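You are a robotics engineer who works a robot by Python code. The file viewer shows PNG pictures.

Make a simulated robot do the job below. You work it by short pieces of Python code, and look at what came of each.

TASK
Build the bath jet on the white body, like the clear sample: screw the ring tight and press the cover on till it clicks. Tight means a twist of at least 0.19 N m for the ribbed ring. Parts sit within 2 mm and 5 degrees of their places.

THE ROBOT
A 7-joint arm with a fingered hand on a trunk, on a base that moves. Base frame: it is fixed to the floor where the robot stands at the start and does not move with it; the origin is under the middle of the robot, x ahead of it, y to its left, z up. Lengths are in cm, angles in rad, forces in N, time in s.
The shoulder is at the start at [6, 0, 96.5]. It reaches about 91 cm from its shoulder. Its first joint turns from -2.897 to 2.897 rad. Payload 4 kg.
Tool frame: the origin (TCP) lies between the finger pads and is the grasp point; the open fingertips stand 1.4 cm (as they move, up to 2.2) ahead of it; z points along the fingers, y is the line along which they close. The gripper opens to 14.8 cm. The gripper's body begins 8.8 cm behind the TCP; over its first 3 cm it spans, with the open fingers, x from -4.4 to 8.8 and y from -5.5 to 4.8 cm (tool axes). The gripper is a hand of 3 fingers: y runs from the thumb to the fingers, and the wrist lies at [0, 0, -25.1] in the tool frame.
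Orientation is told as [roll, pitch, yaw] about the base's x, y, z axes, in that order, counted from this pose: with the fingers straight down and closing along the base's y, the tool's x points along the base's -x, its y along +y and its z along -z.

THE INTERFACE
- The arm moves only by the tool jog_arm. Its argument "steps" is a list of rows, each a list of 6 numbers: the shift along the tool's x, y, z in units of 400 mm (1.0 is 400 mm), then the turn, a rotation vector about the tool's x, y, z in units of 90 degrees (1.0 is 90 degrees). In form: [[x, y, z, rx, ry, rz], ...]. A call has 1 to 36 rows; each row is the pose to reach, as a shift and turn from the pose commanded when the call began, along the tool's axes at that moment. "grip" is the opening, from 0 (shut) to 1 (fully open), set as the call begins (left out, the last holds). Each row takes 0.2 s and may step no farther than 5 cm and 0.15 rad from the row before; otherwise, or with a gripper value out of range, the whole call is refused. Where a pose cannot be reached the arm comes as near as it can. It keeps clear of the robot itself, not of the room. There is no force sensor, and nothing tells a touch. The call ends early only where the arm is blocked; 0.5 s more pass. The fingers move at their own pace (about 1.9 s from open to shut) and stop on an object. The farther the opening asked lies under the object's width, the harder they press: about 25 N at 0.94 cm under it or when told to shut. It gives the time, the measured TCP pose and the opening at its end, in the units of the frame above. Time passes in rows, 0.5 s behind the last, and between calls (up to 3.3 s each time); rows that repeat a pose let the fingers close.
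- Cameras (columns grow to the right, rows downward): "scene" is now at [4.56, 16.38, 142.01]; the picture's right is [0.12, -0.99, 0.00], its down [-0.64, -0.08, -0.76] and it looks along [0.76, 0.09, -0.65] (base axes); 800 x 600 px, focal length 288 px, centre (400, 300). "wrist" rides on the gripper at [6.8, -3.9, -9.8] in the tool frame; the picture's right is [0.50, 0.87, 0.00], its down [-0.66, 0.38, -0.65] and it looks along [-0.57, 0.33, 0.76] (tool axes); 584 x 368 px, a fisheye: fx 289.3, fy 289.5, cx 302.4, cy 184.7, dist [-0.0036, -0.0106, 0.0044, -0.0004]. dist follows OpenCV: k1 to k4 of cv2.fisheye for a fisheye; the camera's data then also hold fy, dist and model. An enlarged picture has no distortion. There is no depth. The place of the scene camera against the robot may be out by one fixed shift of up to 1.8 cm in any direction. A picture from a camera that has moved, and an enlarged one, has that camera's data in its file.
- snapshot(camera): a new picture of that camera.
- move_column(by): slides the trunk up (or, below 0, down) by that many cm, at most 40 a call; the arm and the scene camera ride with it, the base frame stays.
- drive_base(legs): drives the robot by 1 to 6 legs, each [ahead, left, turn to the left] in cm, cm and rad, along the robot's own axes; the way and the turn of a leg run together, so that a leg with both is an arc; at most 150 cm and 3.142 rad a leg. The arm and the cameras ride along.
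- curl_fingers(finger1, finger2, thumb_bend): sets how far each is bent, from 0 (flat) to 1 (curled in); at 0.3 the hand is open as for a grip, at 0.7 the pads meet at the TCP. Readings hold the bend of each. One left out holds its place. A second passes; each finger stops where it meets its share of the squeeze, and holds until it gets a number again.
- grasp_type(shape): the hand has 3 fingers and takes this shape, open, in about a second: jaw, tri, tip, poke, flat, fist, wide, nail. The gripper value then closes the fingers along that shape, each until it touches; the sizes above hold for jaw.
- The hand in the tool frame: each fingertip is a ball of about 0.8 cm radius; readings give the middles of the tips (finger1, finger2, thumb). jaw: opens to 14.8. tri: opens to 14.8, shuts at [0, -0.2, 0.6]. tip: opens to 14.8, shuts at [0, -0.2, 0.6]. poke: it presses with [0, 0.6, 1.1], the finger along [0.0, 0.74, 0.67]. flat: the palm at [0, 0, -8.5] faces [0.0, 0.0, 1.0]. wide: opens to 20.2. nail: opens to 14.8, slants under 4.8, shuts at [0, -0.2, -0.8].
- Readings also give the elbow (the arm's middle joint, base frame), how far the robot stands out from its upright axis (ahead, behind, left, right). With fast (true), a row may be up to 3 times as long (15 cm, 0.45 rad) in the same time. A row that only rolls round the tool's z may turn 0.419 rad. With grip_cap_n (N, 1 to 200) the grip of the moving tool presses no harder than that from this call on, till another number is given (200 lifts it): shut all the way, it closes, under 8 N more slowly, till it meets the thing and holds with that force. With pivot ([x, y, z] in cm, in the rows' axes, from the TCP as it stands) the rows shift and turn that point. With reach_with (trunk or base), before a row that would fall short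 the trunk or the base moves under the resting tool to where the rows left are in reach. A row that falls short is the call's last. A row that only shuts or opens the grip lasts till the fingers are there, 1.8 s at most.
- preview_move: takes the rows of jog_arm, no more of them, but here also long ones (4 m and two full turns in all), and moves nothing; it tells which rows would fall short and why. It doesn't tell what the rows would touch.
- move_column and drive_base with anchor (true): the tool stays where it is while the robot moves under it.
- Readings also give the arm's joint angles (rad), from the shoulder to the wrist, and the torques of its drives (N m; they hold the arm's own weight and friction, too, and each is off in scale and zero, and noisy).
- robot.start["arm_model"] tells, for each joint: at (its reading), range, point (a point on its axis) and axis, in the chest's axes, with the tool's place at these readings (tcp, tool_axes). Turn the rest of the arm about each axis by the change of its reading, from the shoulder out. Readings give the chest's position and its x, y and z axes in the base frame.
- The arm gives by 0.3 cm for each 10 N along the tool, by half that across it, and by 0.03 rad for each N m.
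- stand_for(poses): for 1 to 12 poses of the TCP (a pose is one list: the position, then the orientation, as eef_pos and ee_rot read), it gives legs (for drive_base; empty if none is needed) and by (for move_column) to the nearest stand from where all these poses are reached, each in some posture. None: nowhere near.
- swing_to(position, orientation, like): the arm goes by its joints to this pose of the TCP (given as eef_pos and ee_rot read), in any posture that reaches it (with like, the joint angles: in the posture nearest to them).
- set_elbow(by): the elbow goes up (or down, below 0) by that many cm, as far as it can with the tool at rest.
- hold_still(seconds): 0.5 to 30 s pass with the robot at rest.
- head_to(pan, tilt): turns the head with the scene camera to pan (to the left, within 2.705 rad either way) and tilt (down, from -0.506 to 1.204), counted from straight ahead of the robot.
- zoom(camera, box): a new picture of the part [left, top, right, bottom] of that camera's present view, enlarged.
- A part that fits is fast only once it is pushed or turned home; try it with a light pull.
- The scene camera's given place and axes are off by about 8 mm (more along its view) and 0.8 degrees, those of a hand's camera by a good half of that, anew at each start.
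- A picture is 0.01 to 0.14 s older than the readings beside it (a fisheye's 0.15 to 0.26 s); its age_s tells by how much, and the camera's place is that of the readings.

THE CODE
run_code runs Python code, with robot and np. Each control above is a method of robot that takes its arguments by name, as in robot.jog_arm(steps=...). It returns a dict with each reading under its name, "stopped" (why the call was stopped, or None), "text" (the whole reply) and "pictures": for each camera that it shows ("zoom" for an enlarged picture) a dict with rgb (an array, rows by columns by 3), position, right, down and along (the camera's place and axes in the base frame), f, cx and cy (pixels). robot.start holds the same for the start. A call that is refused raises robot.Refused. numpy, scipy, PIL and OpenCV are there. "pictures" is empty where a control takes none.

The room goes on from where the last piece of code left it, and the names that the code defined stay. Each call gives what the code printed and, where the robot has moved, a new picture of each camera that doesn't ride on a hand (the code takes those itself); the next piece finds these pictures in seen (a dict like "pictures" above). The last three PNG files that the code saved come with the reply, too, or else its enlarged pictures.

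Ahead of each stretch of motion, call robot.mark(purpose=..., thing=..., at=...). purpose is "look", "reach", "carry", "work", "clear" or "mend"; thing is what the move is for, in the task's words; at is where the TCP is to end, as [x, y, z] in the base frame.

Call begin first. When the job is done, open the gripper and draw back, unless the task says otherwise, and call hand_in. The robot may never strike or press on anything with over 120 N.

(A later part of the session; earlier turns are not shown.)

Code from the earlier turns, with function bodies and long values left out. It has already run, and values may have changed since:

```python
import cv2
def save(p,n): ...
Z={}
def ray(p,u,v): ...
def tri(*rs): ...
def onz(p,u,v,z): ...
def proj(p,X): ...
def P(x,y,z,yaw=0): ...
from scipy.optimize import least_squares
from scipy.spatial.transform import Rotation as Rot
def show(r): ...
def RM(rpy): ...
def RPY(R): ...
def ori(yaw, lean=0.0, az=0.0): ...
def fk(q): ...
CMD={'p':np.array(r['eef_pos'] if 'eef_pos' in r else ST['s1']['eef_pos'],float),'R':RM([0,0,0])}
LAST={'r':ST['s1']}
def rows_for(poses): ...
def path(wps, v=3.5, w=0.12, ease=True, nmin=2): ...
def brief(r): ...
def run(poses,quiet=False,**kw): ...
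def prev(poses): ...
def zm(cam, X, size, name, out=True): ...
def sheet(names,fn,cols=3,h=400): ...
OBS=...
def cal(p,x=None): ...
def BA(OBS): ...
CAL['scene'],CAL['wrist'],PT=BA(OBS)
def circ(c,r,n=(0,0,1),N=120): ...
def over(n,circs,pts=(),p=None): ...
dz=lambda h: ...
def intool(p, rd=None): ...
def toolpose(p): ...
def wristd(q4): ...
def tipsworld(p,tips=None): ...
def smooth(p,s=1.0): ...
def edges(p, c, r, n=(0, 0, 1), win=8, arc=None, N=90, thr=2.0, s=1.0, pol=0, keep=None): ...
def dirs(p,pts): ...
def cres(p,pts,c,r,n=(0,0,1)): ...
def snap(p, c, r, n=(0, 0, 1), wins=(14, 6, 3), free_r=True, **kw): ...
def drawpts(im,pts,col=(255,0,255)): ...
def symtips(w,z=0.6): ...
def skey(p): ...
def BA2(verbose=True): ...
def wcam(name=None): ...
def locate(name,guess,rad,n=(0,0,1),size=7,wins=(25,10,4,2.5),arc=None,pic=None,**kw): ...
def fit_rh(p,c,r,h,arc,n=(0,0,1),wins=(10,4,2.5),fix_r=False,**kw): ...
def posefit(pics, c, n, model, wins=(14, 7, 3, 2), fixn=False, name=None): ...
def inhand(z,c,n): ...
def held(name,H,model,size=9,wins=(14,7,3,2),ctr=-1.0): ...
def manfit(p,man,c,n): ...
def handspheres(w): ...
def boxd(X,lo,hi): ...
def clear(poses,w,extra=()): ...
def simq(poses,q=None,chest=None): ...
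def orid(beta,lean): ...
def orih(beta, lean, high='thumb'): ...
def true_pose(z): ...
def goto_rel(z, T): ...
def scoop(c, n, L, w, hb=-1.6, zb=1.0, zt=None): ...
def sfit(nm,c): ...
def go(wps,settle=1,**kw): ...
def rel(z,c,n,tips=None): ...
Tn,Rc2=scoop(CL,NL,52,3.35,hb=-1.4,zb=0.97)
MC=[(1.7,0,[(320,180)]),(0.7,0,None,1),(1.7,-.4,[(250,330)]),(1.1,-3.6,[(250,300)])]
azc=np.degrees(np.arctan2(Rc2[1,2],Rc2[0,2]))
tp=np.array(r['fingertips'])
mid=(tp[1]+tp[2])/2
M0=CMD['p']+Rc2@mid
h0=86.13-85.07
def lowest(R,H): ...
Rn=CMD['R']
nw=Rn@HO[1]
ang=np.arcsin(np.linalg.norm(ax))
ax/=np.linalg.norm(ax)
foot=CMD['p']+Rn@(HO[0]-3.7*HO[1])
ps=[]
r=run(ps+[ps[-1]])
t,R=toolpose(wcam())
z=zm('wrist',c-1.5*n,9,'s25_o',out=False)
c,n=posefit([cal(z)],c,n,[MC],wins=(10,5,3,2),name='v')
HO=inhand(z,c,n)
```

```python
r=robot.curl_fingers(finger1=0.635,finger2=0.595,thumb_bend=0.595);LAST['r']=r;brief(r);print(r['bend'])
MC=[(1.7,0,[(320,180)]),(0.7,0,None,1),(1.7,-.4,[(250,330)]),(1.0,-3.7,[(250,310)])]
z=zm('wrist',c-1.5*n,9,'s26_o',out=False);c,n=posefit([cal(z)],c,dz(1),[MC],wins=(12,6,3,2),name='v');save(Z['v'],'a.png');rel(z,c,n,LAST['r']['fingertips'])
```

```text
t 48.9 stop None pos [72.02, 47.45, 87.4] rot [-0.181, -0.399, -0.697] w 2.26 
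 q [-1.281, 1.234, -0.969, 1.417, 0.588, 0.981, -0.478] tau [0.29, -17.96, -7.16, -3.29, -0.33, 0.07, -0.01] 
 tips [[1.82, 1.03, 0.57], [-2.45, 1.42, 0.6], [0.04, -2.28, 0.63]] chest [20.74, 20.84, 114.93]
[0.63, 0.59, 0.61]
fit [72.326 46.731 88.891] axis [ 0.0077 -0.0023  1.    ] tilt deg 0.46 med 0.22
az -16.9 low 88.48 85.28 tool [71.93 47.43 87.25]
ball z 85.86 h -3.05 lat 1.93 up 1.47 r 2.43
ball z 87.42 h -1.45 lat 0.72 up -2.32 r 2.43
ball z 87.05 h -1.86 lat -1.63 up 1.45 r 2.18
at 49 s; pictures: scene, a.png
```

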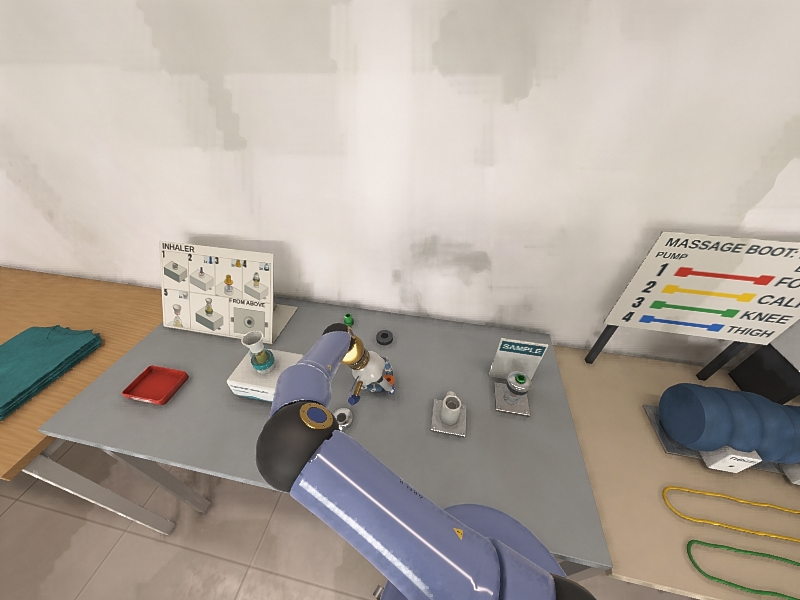

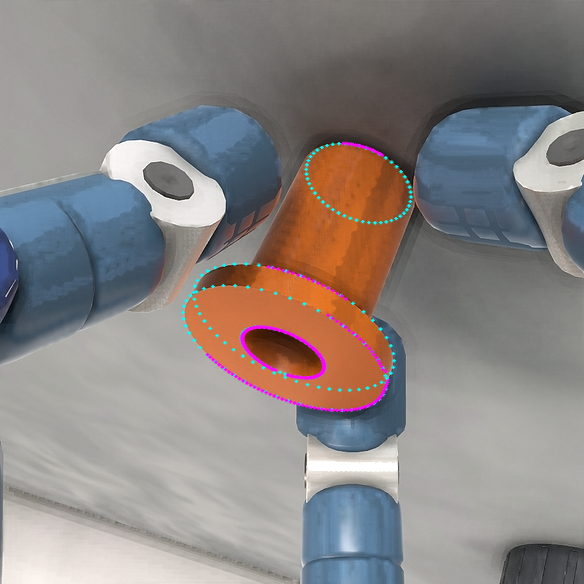

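```python
robot.mark(purpose='reach',thing='orange nozzle',at=[72.3,46.7,87.9])
t,R=toolpose(z);HO=(R.T@(c-t),R.T@dz(1))
s_=(0.6-HO[0][2])/HO[1][2];a0=HO[0]+s_*HO[1];print(s_,a0)
A0=CMD['p']+CMD['R']@a0;A1=A0+dz(-1.6-s_)
Rv=ori(np.radians(-42));rv=Rot.from_matrix(Rv@CMD['R'].T).as_rotvec();Rn=CMD['R']
def st(f_):
    R_=Rot.from_rotvec(rv*f_).as_matrix()@Rn;g=min(1,f_*1.3);a_=a0*(1-g)+np.array([0,0,.6])*g
    return (A0+(A1-A0)*f_-R_@a_,R_)
top=A0-dz(s_)
for f_ in (0,.15,.4,.65,.88,1):
    p_,R_=st(f_);print(f_,[(np.round((p_+R_@T-top)[2],2),np.round(np.hypot(*(p_+R_@T-top)[:2]),2)) for T in (np.array(LAST['r']['fingertips']) if f_<.5 else symtips(3.7))])
r=run([st(.15),st(.4)],quiet=True)
r=run([st(.65),st(.88),st(1),st(1)],grip=3.7/14.8)
MV=[(1.7,0,None),(0.7,0,None,1)]
z=zm('wrist',c-1.*n,9,'s27_o',out=False);c,n=posefit([cal(z)],c,dz(1),[MV],wins=(20,8,3,2),name='v',fixn=True);save(Z['v'],'a.png');HO=inhand(z,c,n)
```

```text
-1.9299113648654513 [-0.57679934 -0.17354787  0.6       ]
0 [(np.float64(-3.04), np.float64(2.44)), (np.float64(-1.47), np.float64(2.42)), (np.float64(-1.84), np.float64(2.19))]
0.15 [(np.float64(-2.78), np.float64(2.4)), (np.float64(-1.45), np.float64(2.49)), (np.float64(-1.76), np.float64(2.2))]
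0.4 [(np.float64(-2.38), np.float64(2.3)), (np.float64(-1.44), np.float64(2.62)), (np.float64(-1.67), np.float64(2.22))]
0.65 [(np.float64(-2.13), np.float64(2.71)), (np.float64(-1.49), np.float64(2.58)), (np.float64(-1.57), np.float64(2.62))]
0.88 [(np.float64(-1.78), np.float64(2.65)), (np.float64(-1.56), np.float64(2.65)), (np.float64(-1.58), np.float64(2.65))]
1 [(np.float64(-1.6), np.float64(2.65)), (np.float64(-1.6), np.float64(2.65)), (np.float64(-1.6), np.float64(2.65))]
t 50.8 stop None pos [72.21, 46.63, 87.98] rot [0.003, -0.005, -0.732] w 3.62 
 q [-1.007, 1.007, -0.757, 1.548, 0.815, 0.92, -0.867] tau [0.48, -17.03, -5.3, -4.38, 0.04, 0.19, 0.05] 
 tips [[2.32, 1.3, 0.63], [-2.28, 1.38, 0.6], [-0.03, -2.59, 0.56]] chest [20.73, 20.86, 114.91]
 cmd [72.31 46.57 87.93] [ 0.     0.    -0.733] err [-0.1   0.06  0.05]
fit [72.573 46.734 88.776] axis [0. 0. 1.] tilt deg 0.0 med 0.1
in tool [-0.164  0.231 -0.856] [-0.0042  0.0025 -1.    ]
at 51 s; pictures: scene, a.png
```

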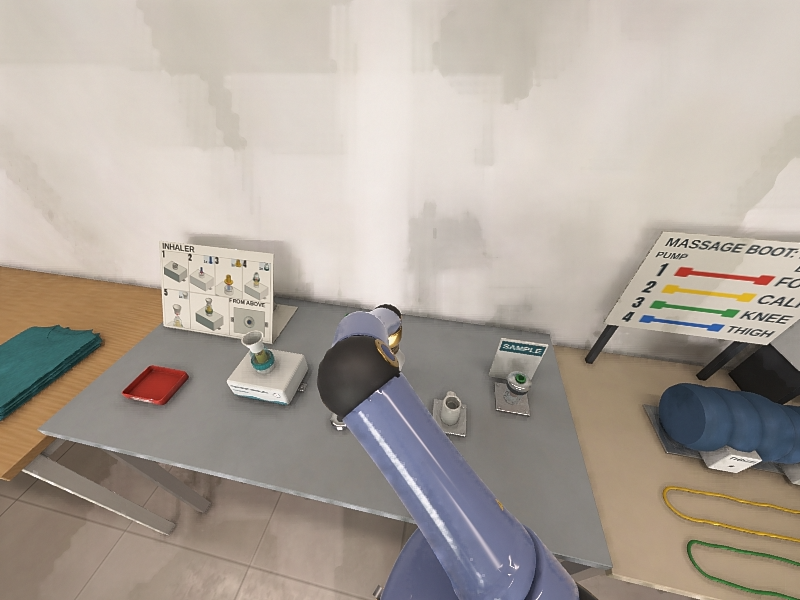

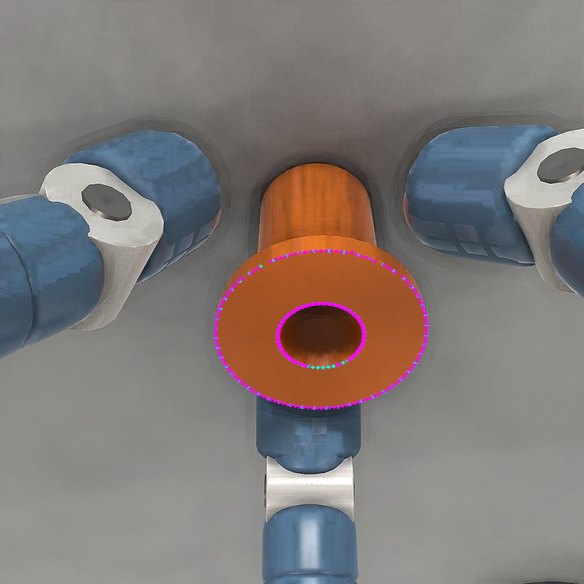

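```python
q=(CMD['p']+Rv@np.array([HO[0][0],HO[0][1],0.0]),Rv)
r=run([q],quiet=True)
r=run([q]*6,grip=0.0,grip_cap_n=4)
MV=[(1.7,0,None),(0.7,0,None,1),(1.0,-3.7,[(245,295)])]
HO=held('s28_o',(np.array([0,0,-.9]),HO[1]),MV,wins=(12,6,3,2));save(Z['v'],'a.png')
```

```text
t 53.5 stop None pos [72.63, 46.68, 88.04] rot [0.003, -0.005, -0.732] w 1.75 
 q [-1.0, 1.012, -0.757, 1.532, 0.813, 0.927, -0.862] tau [0.17, -17.64, -4.97, -4.2, 0.05, 0.13, 0.0] 
 tips [[1.46, 0.8, 0.65], [-1.51, 0.89, 0.6], [-0.03, -1.7, 0.55]] chest [20.74, 20.84, 114.91]
 cmd [72.59 46.63 87.93] [ 0.     0.    -0.733] err [0.04 0.05 0.11]
fit [72.646 46.813 88.965] axis [0.0372 0.0547 0.9978] tilt deg 3.79 med 0.09
in tool [ 0.047  0.065 -0.937] [ 0.0061  0.0701 -0.9975]
at 54 s; pictures: scene, a.png
```

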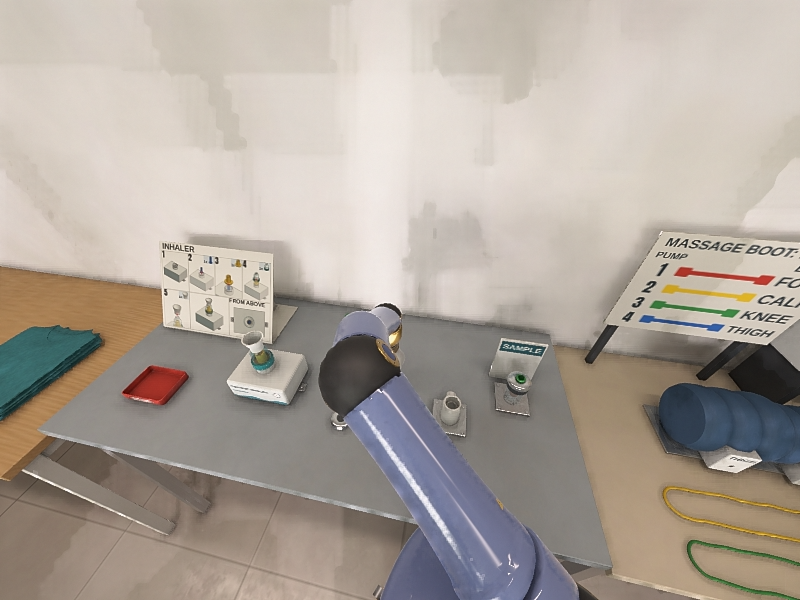

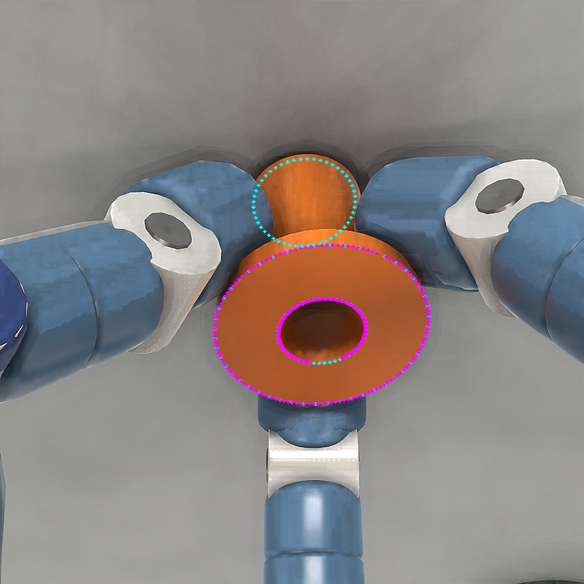

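```python
robot.mark(purpose='carry',thing='orange nozzle',at=[65.45,29.15,94.3])
def upright(H,R):
    nw=R@H[1];ax=np.cross(nw,dz(1));return Rot.from_rotvec(ax/np.linalg.norm(ax)*np.arcsin(np.linalg.norm(ax))).as_matrix()@R
Ri=upright(HO,Rv);B=PT['body'].copy()
T=B+dz(2.8+3.7)-Ri@HO[0]
r=go([(CMD['p']+np.array([-.3,-.8,4]),Rv),([68.5,37,98.6],Ri),(T,Ri)],v=3)
MV=[(1.7,0,None),(0.7,0,None,1),(1.1,-3.6,[(240,300)])]
HO=held('s29_o',HO,MV,wins=(10,5,3,2));save(Z['v'],'a.png')
z=zm('wrist',B,7,'s29_b',out=False);save(dict(rgb=over(z,[(B,1.75),(B,2.1)])),'b.png');zm('scene',B+dz(3),14,'s29_s')
```

```text
t 56.1 stop None pos [65.58, 29.28, 98.43] rot [0.072, 0.008, -0.732] w 1.78 
 q [-0.97, 0.511, -0.953, 2.093, 0.672, 0.805, -1.236] tau [-0.14, -10.12, -3.4, -4.79, 0.02, 0.17, 0.03] 
 tips [[1.46, 0.8, 0.65], [-1.51, 0.89, 0.6], [-0.03, -1.7, 0.55]] chest [20.73, 20.83, 114.94]
 cmd [65.49 29.12 98.4 ] [ 0.07   0.006 -0.733] err [0.09 0.16 0.03]
fit [65.45  29.29  99.393] axis [ 0.014  -0.0025  0.9999] tilt deg 0.81 med 0.23
in tool [ 0.065  0.046 -0.992] [-0.0032  0.078  -0.9969]
at 56 s; pictures: scene, a.png, b.png, s29_s.png
```

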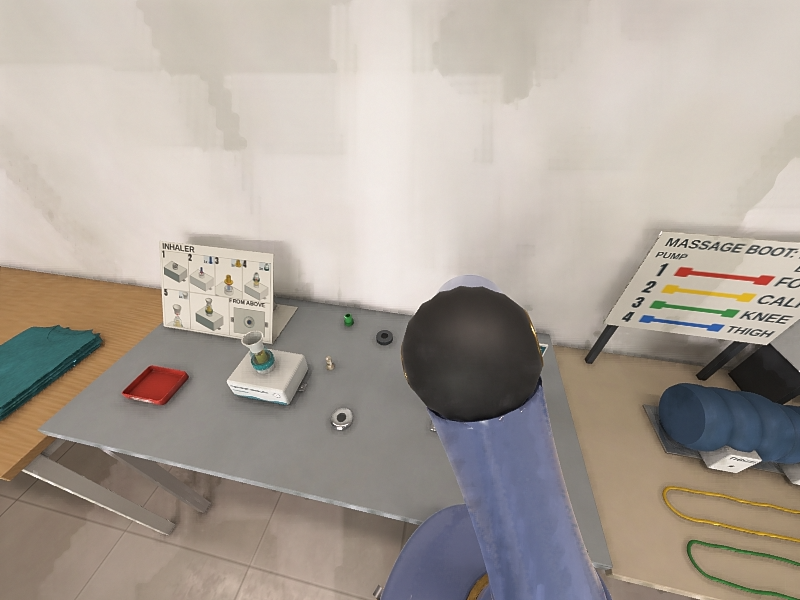

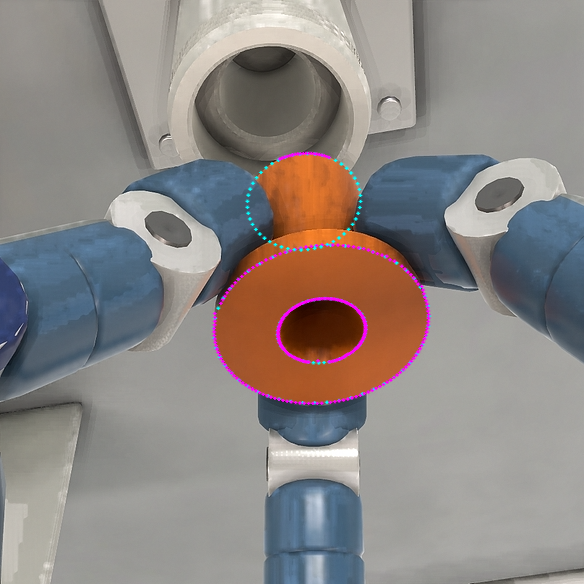

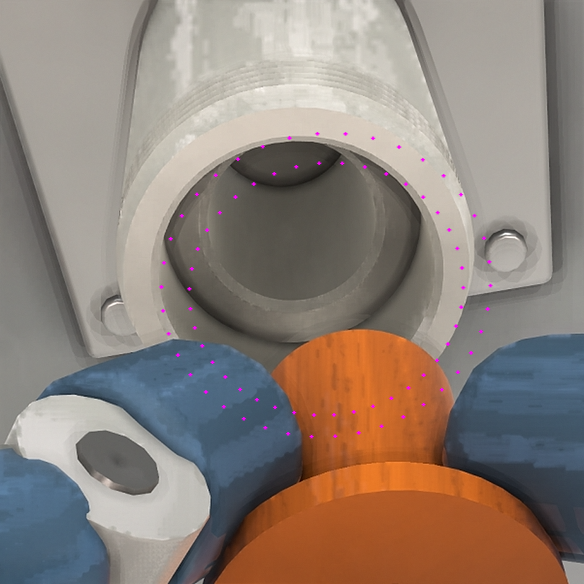

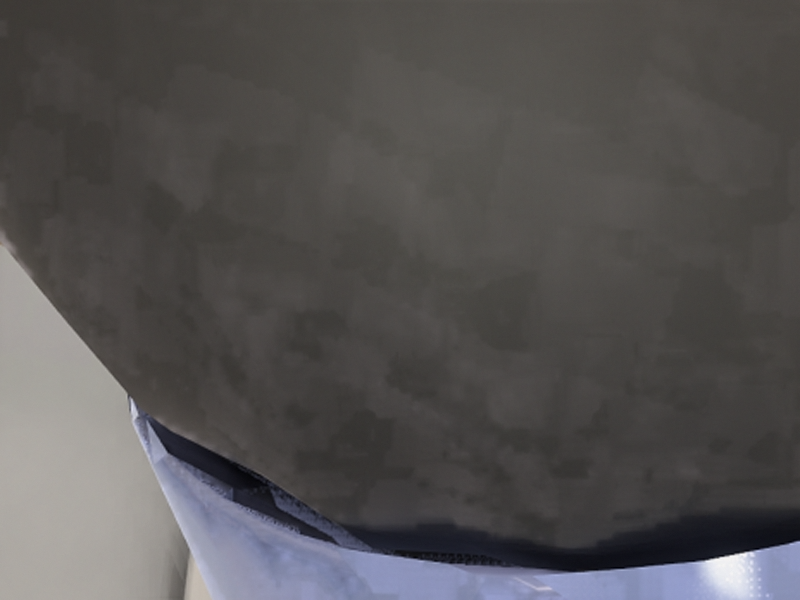

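```python
z=Z['s29_b'];p=cal(z);o,d=ray(p,295,262);c0=o+d*np.linalg.norm(B-o)
cb,_=posefit([p],c0,dz(1),[[(1.75,0,[(150,25)],1)]],fixn=True,wins=(10,5,3,2),name='v');save(Z['v'],'a.png')
print('outer');fit_rh(p,cb,2.1,0,[(160,10)],wins=(6,3,2))
print('shoulder');fit_rh(p,cb,1.75,-1.6,[(20,65),(100,170)],wins=(8,4,2),fix_r=True)
print('bore');fit_rh(p,cb,1.17,-1.8,[(0,180)],wins=(6,3,2))
t,R=toolpose(z);print('piece',t+R@HO[0],'end',t+R@(HO[0]-3.7*HO[1]),'tool',t)
```

```text
fit [65.169 28.831 92.71 ] axis [0. 0. 1.] tilt deg 0.0 med 0.12
outer
r 2.186 h 0.115 rms 0.25 82
shoulder
r 1.75 h -1.459 rms 0.51 42
bore
r 1.16 h -1.64 rms 0.23 75
piece [65.44964195 29.2900458  99.39329779] end [65.39793753 29.29942317 95.69367096] tool [65.50761738 29.27104599 98.39963074]
at 56 s; pictures: a.png
```

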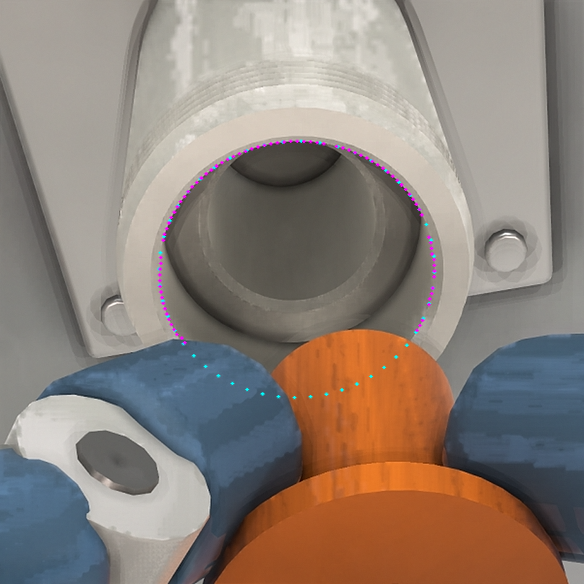

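```python
def place_for(z,H,target_top,R):
    # commanded position at which the held part's top centre is at target_top (as seen in z), tool turned to R
    t,Rm=toolpose(z);dR=Rm@CMD['R'].T   # measured against commanded turn
    return CMD['p']+(np.array(target_top)-dR@R@H[0]-t)
Ri=upright(HO,Ri)
P1=place_for(z,HO,cb+dz(0.1+0.5+3.7),Ri);print(P1-CMD['p'])
r=go([(P1,Ri)],v=1.0)
HO=held('s30_o',HO,MV,wins=(6,3,2));save(Z['v'],'a.png')
z=zm('wrist',cb,7,'s30_b',out=False);p=cal(z)
MB=[(1.75,-.1,[(195,345)],1),(2.185,0,[(195,345)])]
cb2,_=posefit([p],cb+dz(.1),dz(1),[MB],fixn=True,wins=(14,7,3,2),name='v');save(Z['v'],'b.png')
t,R=toolpose(z);print('piece',t+R@HO[0],'end',t+R@(HO[0]-3.7*HO[1]),'tool',t)
```

```text
[-0.26818439 -0.45941967 -2.38261661]
t 57.6 stop None pos [65.4, 28.8, 96.12] rot [0.082, -0.004, -0.733] w 1.78 
 q [-0.92, 0.534, -0.894, 2.133, 0.733, 0.726, -1.3] tau [-0.16, -10.9, -2.89, -4.09, 0.04, 0.0, 0.04] 
 tips [[1.37, 0.84, 0.58], [-1.51, 0.89, 0.6], [-0.03, -1.7, 0.55]] chest [20.74, 20.83, 114.94]
 cmd [65.22 28.66 96.02] [ 0.078 -0.003 -0.733] err [0.18 0.14 0.1 ]
fit [65.126 28.773 97.096] axis [-0.0006 -0.0007  1.    ] tilt deg 0.05 med 0.24
in tool [ 0.064  0.045 -0.994] [-0.0031  0.0786 -0.9969]
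fit [65.234 29.113 92.765] axis [0. 0. 1.] tilt deg 0.0 med 0.15
piece [65.12585462 28.77269128 97.09641898] end [65.12823634 28.77530297 93.39642067] tool [65.19868579 28.75263505 96.10245045]
at 58 s; pictures: scene, a.png, b.png
```

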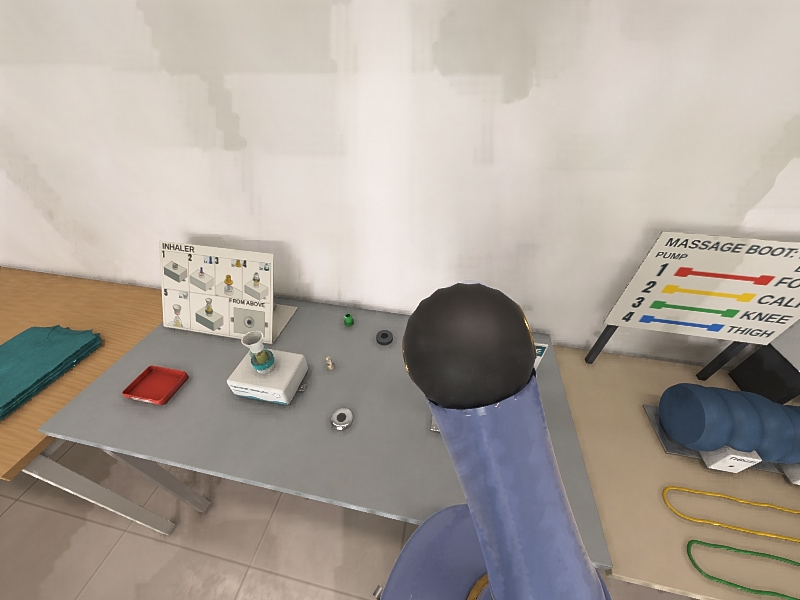

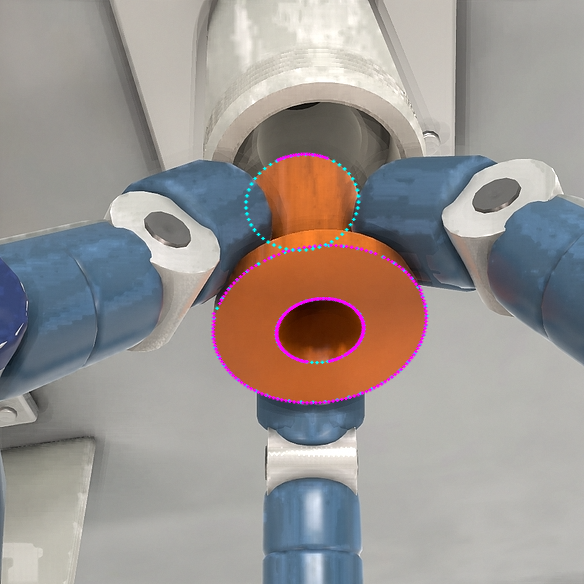

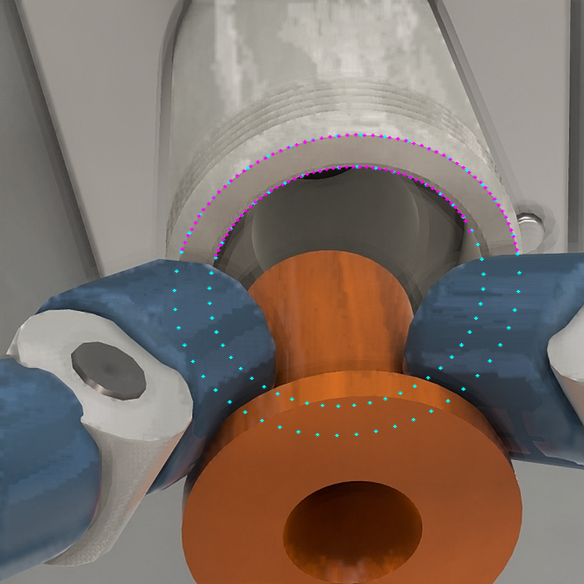

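```python
Rv=ori(np.radians(-42))
t,Rm=toolpose(z)
P1=CMD['p']+(cb2+dz(0.15+1.42)-t);print(P1-CMD['p'])
r=go([(P1+dz(1.3),Rv),(P1,Rv)],v=0.9,quiet=True)
r=run([(P1,Rv)]*2,grip=2.45/14.8)
def both(tag,H,M,cbg,MBm,wins=(12,6,3,2)):
    H=held(tag+'_o',H,M,wins=wins);im1=Z['v']['rgb']
    z=zm('wrist',cbg,8,tag+'_b',out=False);cb_,_=posefit([cal(z)],cbg,dz(1),[MBm],fixn=True,wins=(14,7,3,2),name='v');sheet([im1,Z['v']['rgb']],'a.png',cols=2,h=584)
    t,R=toolpose(z);print('top-body',(t+R@H[0]-cb_).round(3),'axis',(R@H[1]).round(3),'tool-body',(t-cb_).round(3));return H,cb_,z
HO,cb3,z=both('s31',(np.array([0,0,-.7]),np.array([0,0.02,-1])),[(1.7,0,None),(0.7,0,None,1)],cb2,[(1.75,-.1,[(215,325)],1),(2.185,0,[(215,325)])])
```

```text
[ 0.03512147  0.36044668 -1.76763225]
t 60.2 stop None pos [65.22, 29.19, 94.3] rot [0.008, 0.0, -0.733] w 2.28 
 q [-0.941, 0.632, -0.895, 2.084, 0.733, 0.768, -1.258] tau [0.1, -11.86, -3.48, -3.97, 0.06, 0.09, 0.02] 
 tips [[1.72, 0.96, 0.57], [-1.81, 1.02, 0.56], [0.04, -2.1, 0.59]] chest [20.78, 20.81, 114.91]
 cmd [65.25 29.02 94.25] [ 0.     0.    -0.733] err [-0.03  0.17  0.05]
fit [65.219 29.264 94.914] axis [-0.0285  0.003   0.9996] tilt deg 1.64 med 0.08
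in tool [-0.012  0.023 -0.69 ] [ 0.0241 -0.0091 -0.9997]
fit [65.771 29.065 91.676] axis [0. 0. 1.] tilt deg 0.0 med 0.73
top-body [-0.553  0.198  3.239] axis [-0.029  0.003  1.   ] tool-body [-0.574  0.194  2.549]
at 60 s; pictures: scene, a.png
```

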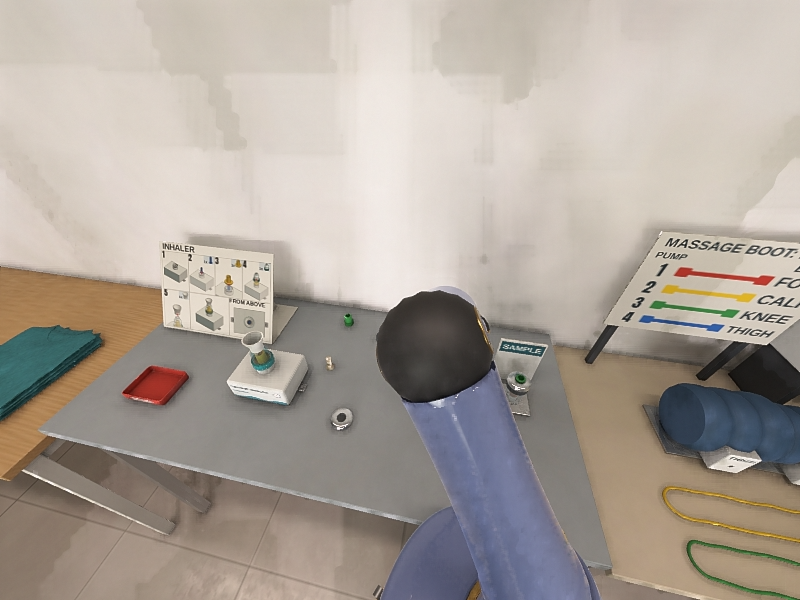

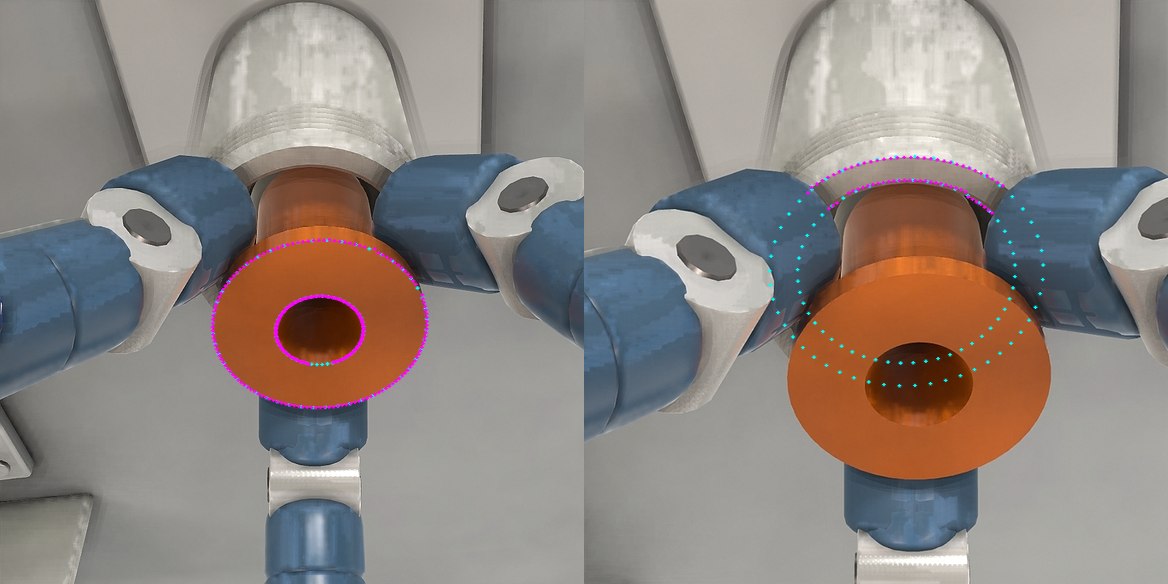

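```python
def fitxy(p,c,model,wins=(14,7,3,2),name='v',zsig=1e-3):
    c=np.array(c,float);z0=c[2]
    for w in wins:
        E=[(r_,h,edges(p,c+dz(h),r_,win=w,arc=arc,N=160,pol=(x[0] if x else 0))) for r_,h,arc,*x in model]
        s=least_squares(lambda x:np.concatenate([cres(p,pts,x+dz(h),r_) for r_,h,pts in E if len(pts)]+[[(x[2]-z0)/zsig]]),c,loss='cauchy',f_scale=max(.5,w/6));c=s.x
    im=p['rgb'].copy()
    for r_,h,pts in E: drawpts(im,proj(p,circ(c+dz(h),r_,N=50)),(0,255,255));drawpts(im,pts)
    Z[name]=dict(rgb=im);print('fitxy',c.round(3),'med',np.median(np.abs(s.fun)).round(2));return c
print('base circle in s30');fit_rh(cal('s30_b'),cb2,2.25,-7.15,[(190,350)],wins=(8,4,2)) if False else None
z=Z['s31_b'];cb3=fitxy(cal(z),cb2,[(1.75,-.1,[(235,305)],1),(2.185,0,[(235,305)])]);save(Z['v'],'a.png')
t,R=toolpose(z);print('top-body',(t+R@HO[0]-cb3).round(3),'end-body',(t+R@(HO[0]-3.7*HO[1])-cb3).round(3),'tool-body',(t-cb3).round(3))
```

```text
base circle in s30
fitxy [65.25  29.141 92.765] med 0.14
top-body [-0.032  0.123  2.149] end-body [ 0.074  0.112 -1.549] tool-body [-0.053  0.118  1.46 ]
at 60 s; pictures: a.png
```

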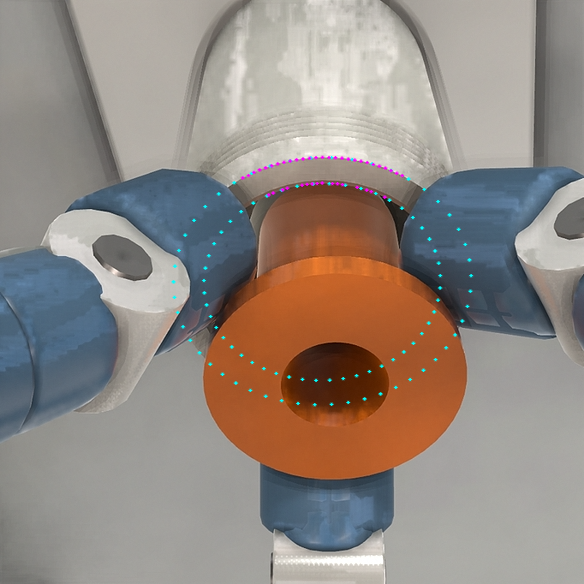

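```python
P1=CMD['p']+np.array([0.02,-0.13,0.0])
r=run([(P1,Rv)],quiet=True)
r=run([(P1,Rv)],grip=3.05/14.8,quiet=True)
r=run([(P1,Rv)]*2,grip=4.0/14.8)
z=zm('wrist',cb3,8,'s32_b')
```

```text
t 62.5 stop None pos [65.33, 29.05, 94.38] rot [0.008, 0.0, -0.733] w 4.07 
 q [-0.937, 0.63, -0.897, 2.084, 0.731, 0.77, -1.26] tau [0.0, -11.96, -3.4, -3.98, 0.04, 0.11, 0.0] 
 tips [[2.41, 1.4, 0.63], [-2.3, 1.35, 0.6], [0.03, -2.91, 0.61]] chest [20.78, 20.81, 114.91]
 cmd [65.27 28.89 94.25] [ 0.     0.    -0.733] err [0.06 0.16 0.13]
at 63 s; pictures: scene, s32_b.png
```

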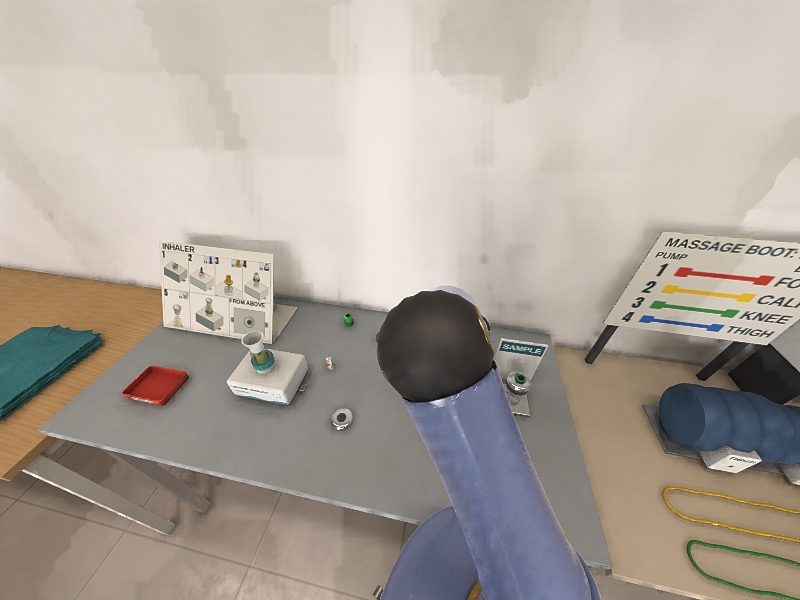

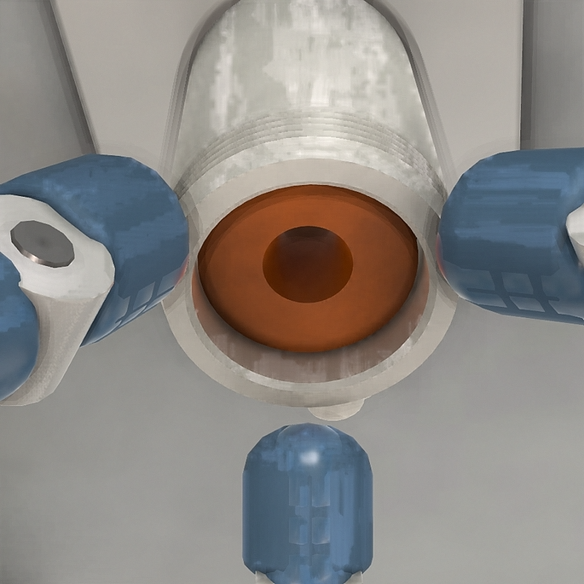

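```python
p=cal(z)
MBF=[(1.75,-.1,[(200,340)],1),(2.185,0,[(215,325),(30,70),(110,150)]),(1.85,0,[(30,150)],1)]
cb4,_=posefit([p],cb3,dz(1),[MBF],fixn=True,wins=(8,4,2),name='v');im1=Z['v']['rgb']
co,no=posefit([p],cb4-dz(1.15),dz(1),[[(0.7,0,None,1),(1.7,0,[(20,160)],-1)]],wins=(10,5,2),name='v');sheet([im1,Z['v']['rgb']],'a.png',cols=2,h=584)
print(co-cb4,toolpose(z)[0]-cb4, CMD['p']-cb4)
# sample stack heights from earlier views
ps_=cal('s3_w_sample');cs,rr,_,_=snap(ps_,PT['sample'],0.8,wins=(8,4,2));print('sample green top',cs,rr)
print(PT['sample'][2]-PT['sFL'][2],PT['body'][2]-PT['bFL'][2],PT['green'][2]-PT['ring'][2])
```

```text
fit [65.263 29.017 92.735] axis [0. 0. 1.] tilt deg 0.0 med 0.12
fit [65.313 28.99  91.828] axis [ 0.0081 -0.0017  1.    ] tilt deg 0.47 med 0.12
[ 0.05036997 -0.02713274 -0.90682244] [-0.02106351 -0.0101305   1.51563952] [ 0.01031138 -0.12740871  1.51704312]
sample green top [73.40236251 11.53146734 95.58273882] 0.7924000435071314
9.653481932271049 6.848853422776173 2.209886844305913
at 63 s; pictures: a.png
```

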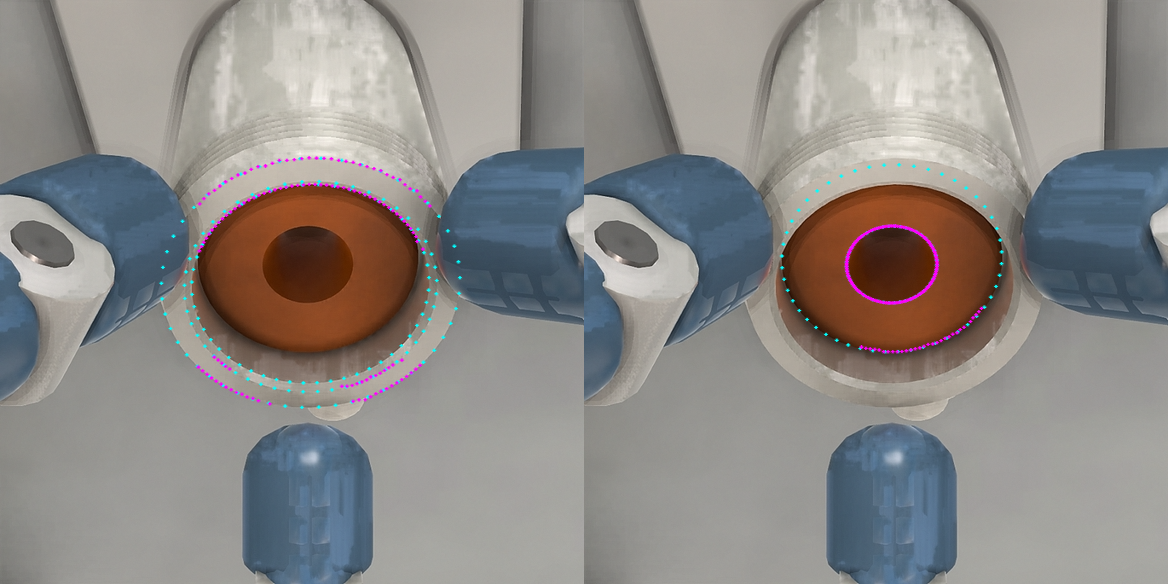

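```python
ims=[]
for nm in ('s3_s_body','s1_s_body','s29_b'):
    p=cal(nm)
    if nm=='s29_b': c_=np.array([65.169,28.831,92.81])
    else: c_,_,_,_=snap(p,PT['body'],1.745,wins=(5,3,2),free_r=False);c_=c_+dz(.05)
    im=p['rgb'].copy();u,v=proj(p,c_-dz(.8))[0].astype(int);h=int(2.4*p['f']/((c_-p['position'])@p['along']))
    raw=cv2.resize(im[max(0,v-h):v+h,u-h:u+h],(560,560),interpolation=cv2.INTER_CUBIC)
    for hh,col in ((-1.2,(255,0,0)),(-1.5,(0,255,0)),(-1.8,(0,0,255))):
        for a_,b_ in proj(p,circ(c_+dz(hh),1.75,N=24)): cv2.circle(im,(int((a_-.5)*16),int((b_-.5)*16)),12,col,-1,cv2.LINE_AA,4)
    ims+=[np.clip((cv2.resize(im[max(0,v-h):v+h,u-h:u+h],(560,560),interpolation=cv2.INTER_CUBIC).astype(float)-50)*1.5,0,255).astype(np.uint8)]
sheet(ims,'a.png',h=560)
ims=[]
for nm in ('w2','s1_w_sample','s3_w_sample'):
    p=cal(nm);u,v=[(u,v) for m,u,v in OBS['sample'] if m==nm][0];o,d=ray(p,u,v);cs=o+d*np.linalg.norm(PT['sample']-o);cs,rr,_,_=snap(p,cs,0.795,wins=(5,3,2));
    r_,h_,pts=fit_rh(p,cs,1.1,-7.5,[(215,325)],wins=(14,6,3));r2,h2,pts2=fit_rh(p,cs,2.8,-4,[(215,325)],wins=(14,6,3))
    ims.append(drawpts(drawpts(p['rgb'].copy(),pts),pts2))
sheet(ims,'b.png',h=560)
```

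```text
r 298517.027 h -158833.212 rms 0.0 0
r 2.852 h -3.8 rms 0.06 29
r 1.059 h -7.624 rms 0.1 38
r 2.824 h -3.796 rms 0.06 37
r 1.081 h -7.57 rms 0.04 43
r 2.827 h -3.77 rms 0.05 41
at 63 s; pictures: a.png, b.png
```

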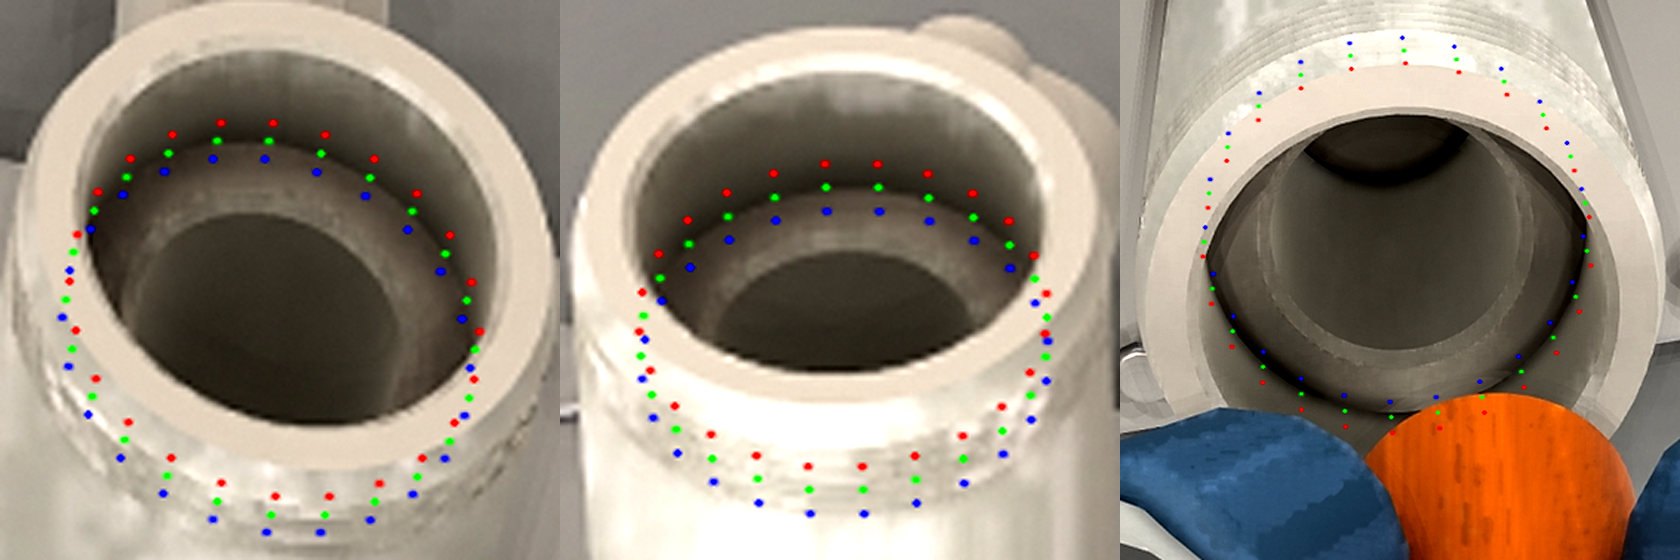

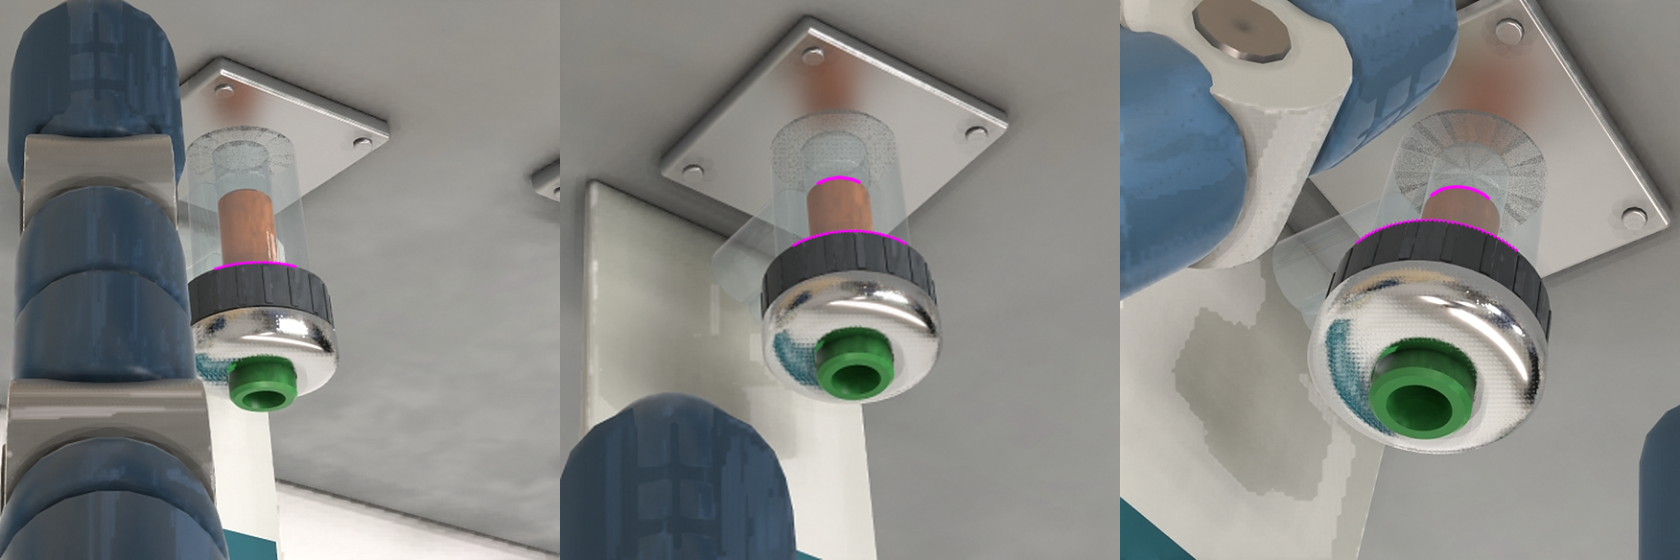

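```python
Sx=dict(seen['scene']);Sx['cam']='scene';Sc=cal(Sx)
z=robot.zoom(camera='scene',box=[130,430,430,560])['pictures']['zoom'];z['cam']='scene';Z['edge']=z;save(z,'a.png')
g=smooth(z,1.5).mean(2);pts=[]
for u in range(40,740,70):
    v0=proj(cal(z),[44,0,85.1])[0]
    col=g[:,u];d=np.abs(np.diff(col));
    # guess row from the rough edge line
    ys=np.linspace(20,110,200);pp=proj(cal(z),np.c_[40.4+0.075*ys,ys,np.full(200,85.1)]);vg=int(np.interp(u,pp[::-1,0],pp[::-1,1]))
    lo=max(0,vg-14);seg=np.diff(col)[lo:vg+14];pts.append((u,lo+seg.argmax()+1,lo+seg.argmin()+1))
for u,v1,v2 in pts: print(u,v1,v2,onz(cal(z),u,v1,85.1).round(1),onz(cal(z),u,v2,85.1).round(1))
print([onz(cal('s3_w'),u,v,85.1).round(1) for u,v in ((466,0),(475,50),(482,110))])
```

```text
40 173 188 [ 49.3 105.8  85.1] [ 48.  104.7  85.1]
110 204 214 [47.6 97.1 85.1] [46.8 96.5 85.1]
180 233 213 [46.2 89.1 85.1] [47.7 90.2 85.1]
250 247 228 [45.9 82.1 85.1] [47.4 83.1 85.1]
320 253 264 [46.3 75.7 85.1] [45.5 75.2 85.1]
390 283 274 [44.9 68.5 85.1] [45.5 68.8 85.1]
460 280 296 [45.9 62.6 85.1] [44.7 62.1 85.1]
530 317 305 [44.  55.7 85.1] [44.9 56.  85.1]
600 336 339 [43.5 49.6 85.1] [43.3 49.5 85.1]
670 345 334 [43.6 43.7 85.1] [44.4 43.8 85.1]
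[array([40. ,  4.8, 85.1]), array([40.9, 11.4, 85.1]), array([41.8, 20.4, 85.1])]
at 63 s; pictures: a.png
```

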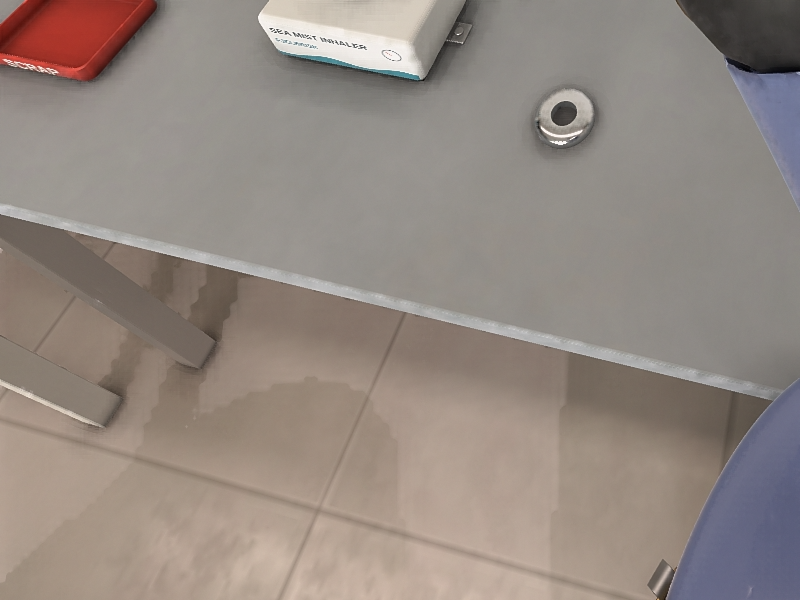

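```python
print([onz(cal('edge'),u,v,85.1).round(1) for u,v in ((2,204),(400,299),(780,390))])
BODY=np.array([65.26,29.06,92.76])
G=PT['green'].copy()
robot.mark(purpose='clear',thing='orange nozzle',at=[66,29,98])
sv=dict(CMD)
Rgn=ori(np.radians(-42),np.radians(5),np.radians(2))
ps=path([(CMD['p']+dz(3.2),Rv),([74,27.5,100],Rv),([90.5,24,96.5],Rgn)],v=4.3)
print(len(ps),clear(ps[1:],4.6));prev(ps)
for L in (3,4,5,6):
    R_=ori(np.radians(-42),np.radians(L),np.radians(2));print(L,np.linalg.norm(G+dz(-.5)-25.07*R_[:,2]-[23.9+6,63,114.9]))
```

```text
[array([ 46.3, 107. ,  85.1]), array([43.8, 67.1, 85.1]), array([41.8, 34.6, 85.1])]
9 {'sign': 1.9, 'sample': 7.9, 'body': 3.7, 'table': 9.8, 'wall': 4.6, 'cover': 23.8, 'ring': 21.6, 'beige': 33.9, 'inh': 38.3, 'port': 5.6, 'fun': 42.1}
every row is in reach
fingertips at the last pose, as now bent (base frame): [[89.7, 26.7, 96.0], [93.2, 23.5, 96.3], [88.7, 22.0, 95.8]]
3 65.85376401241489
4 65.41766555098197
5 64.98228083363387
6 64.54775826595679
at 63 s; pictures: scene
```

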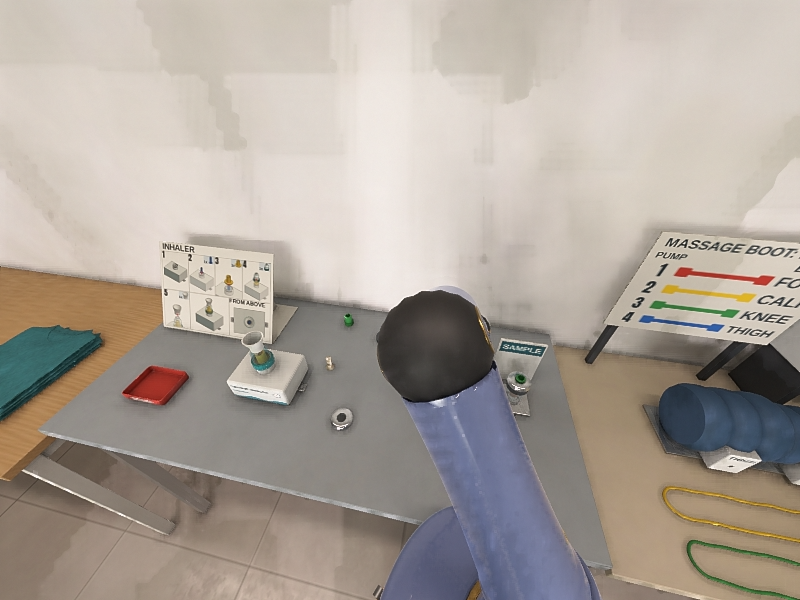

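```python
Rgn=ori(np.radians(-42),np.radians(6),np.radians(3))
ps=path([(CMD['p']+dz(3.2),Rv),([74,28.5,100],Rv),([92,25.6,96],Rgn)],v=4.3);print(clear(ps[1:],4.6))
r=run(ps,grip=4.6/14.8)
zs=zm('scene',BODY,9,'s33_s')
robot.mark(purpose='reach',thing='green part',at=[97,65.4,88.6])
c0=np.array(r['chest position'])
r=robot.drive_base(legs=[[2.1,40.0,0.0]]);LAST['r']=r;show(r)
```

```text
{'sign': 3.6, 'sample': 9.4, 'body': 3.5, 'table': 9.2, 'wall': 4.5, 'cover': 23.7, 'ring': 19.9, 'beige': 32.9, 'inh': 38.2, 'port': 5.4, 'fun': 42.1}
t 65.0 stop None pos [91.83, 25.51, 96.08] rot [0.076, -0.07, -0.735] w 4.63 
 q [-0.358, 1.162, -0.773, 0.848, 0.75, 1.243, -1.058] tau [0.06, -21.02, -3.75, -4.83, 0.1, -0.02, -0.06] 
 tips [[2.58, 1.62, 0.52], [-2.72, 1.6, 0.53], [0.06, -3.09, 0.69]] chest [20.77, 20.82, 114.87]
 cmd [92.  25.6 96. ] [ 0.074 -0.074 -0.736] err [-0.17 -0.09  0.08]
time: 67.9
eef_pos: [94.19, 64.77, 96.25]
ee_rot: [0.077, -0.069, -0.746]
gripper_width: 4.63
shape: jaw
bend: [0.58, 0.57, 0.58]
fingertips: [[2.58, 1.62, 0.52], [-2.72, 1.6, 0.53], [0.06, -3.09, 0.69]]
joint angles: [-0.358, 1.161, -0.771, 0.848, 0.752, 1.241, -1.058]
joint torques: [0.0, -21.09, -3.8, -4.68, 0.11, -0.1, -0.08]
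elbow: [59.72, 69.19, 125.69]
trunk travel left (down, up): [-58.4, 0.6]
robot x, y, heading: [22.56, 61.14, -0.012]
stands out: [77.8, 30.1, 33.5, 30.2]
chest position: [22.86, 60.81, 114.9]
chest axes: [[0.9999, -0.0104, 0.0001], [0.0104, 0.9999, 0.0001], [-0.0001, -0.0001, 1.0]]
head pan, tilt: [0.12, 0.707]
at 68 s; pictures: scene, s33_s.png
```

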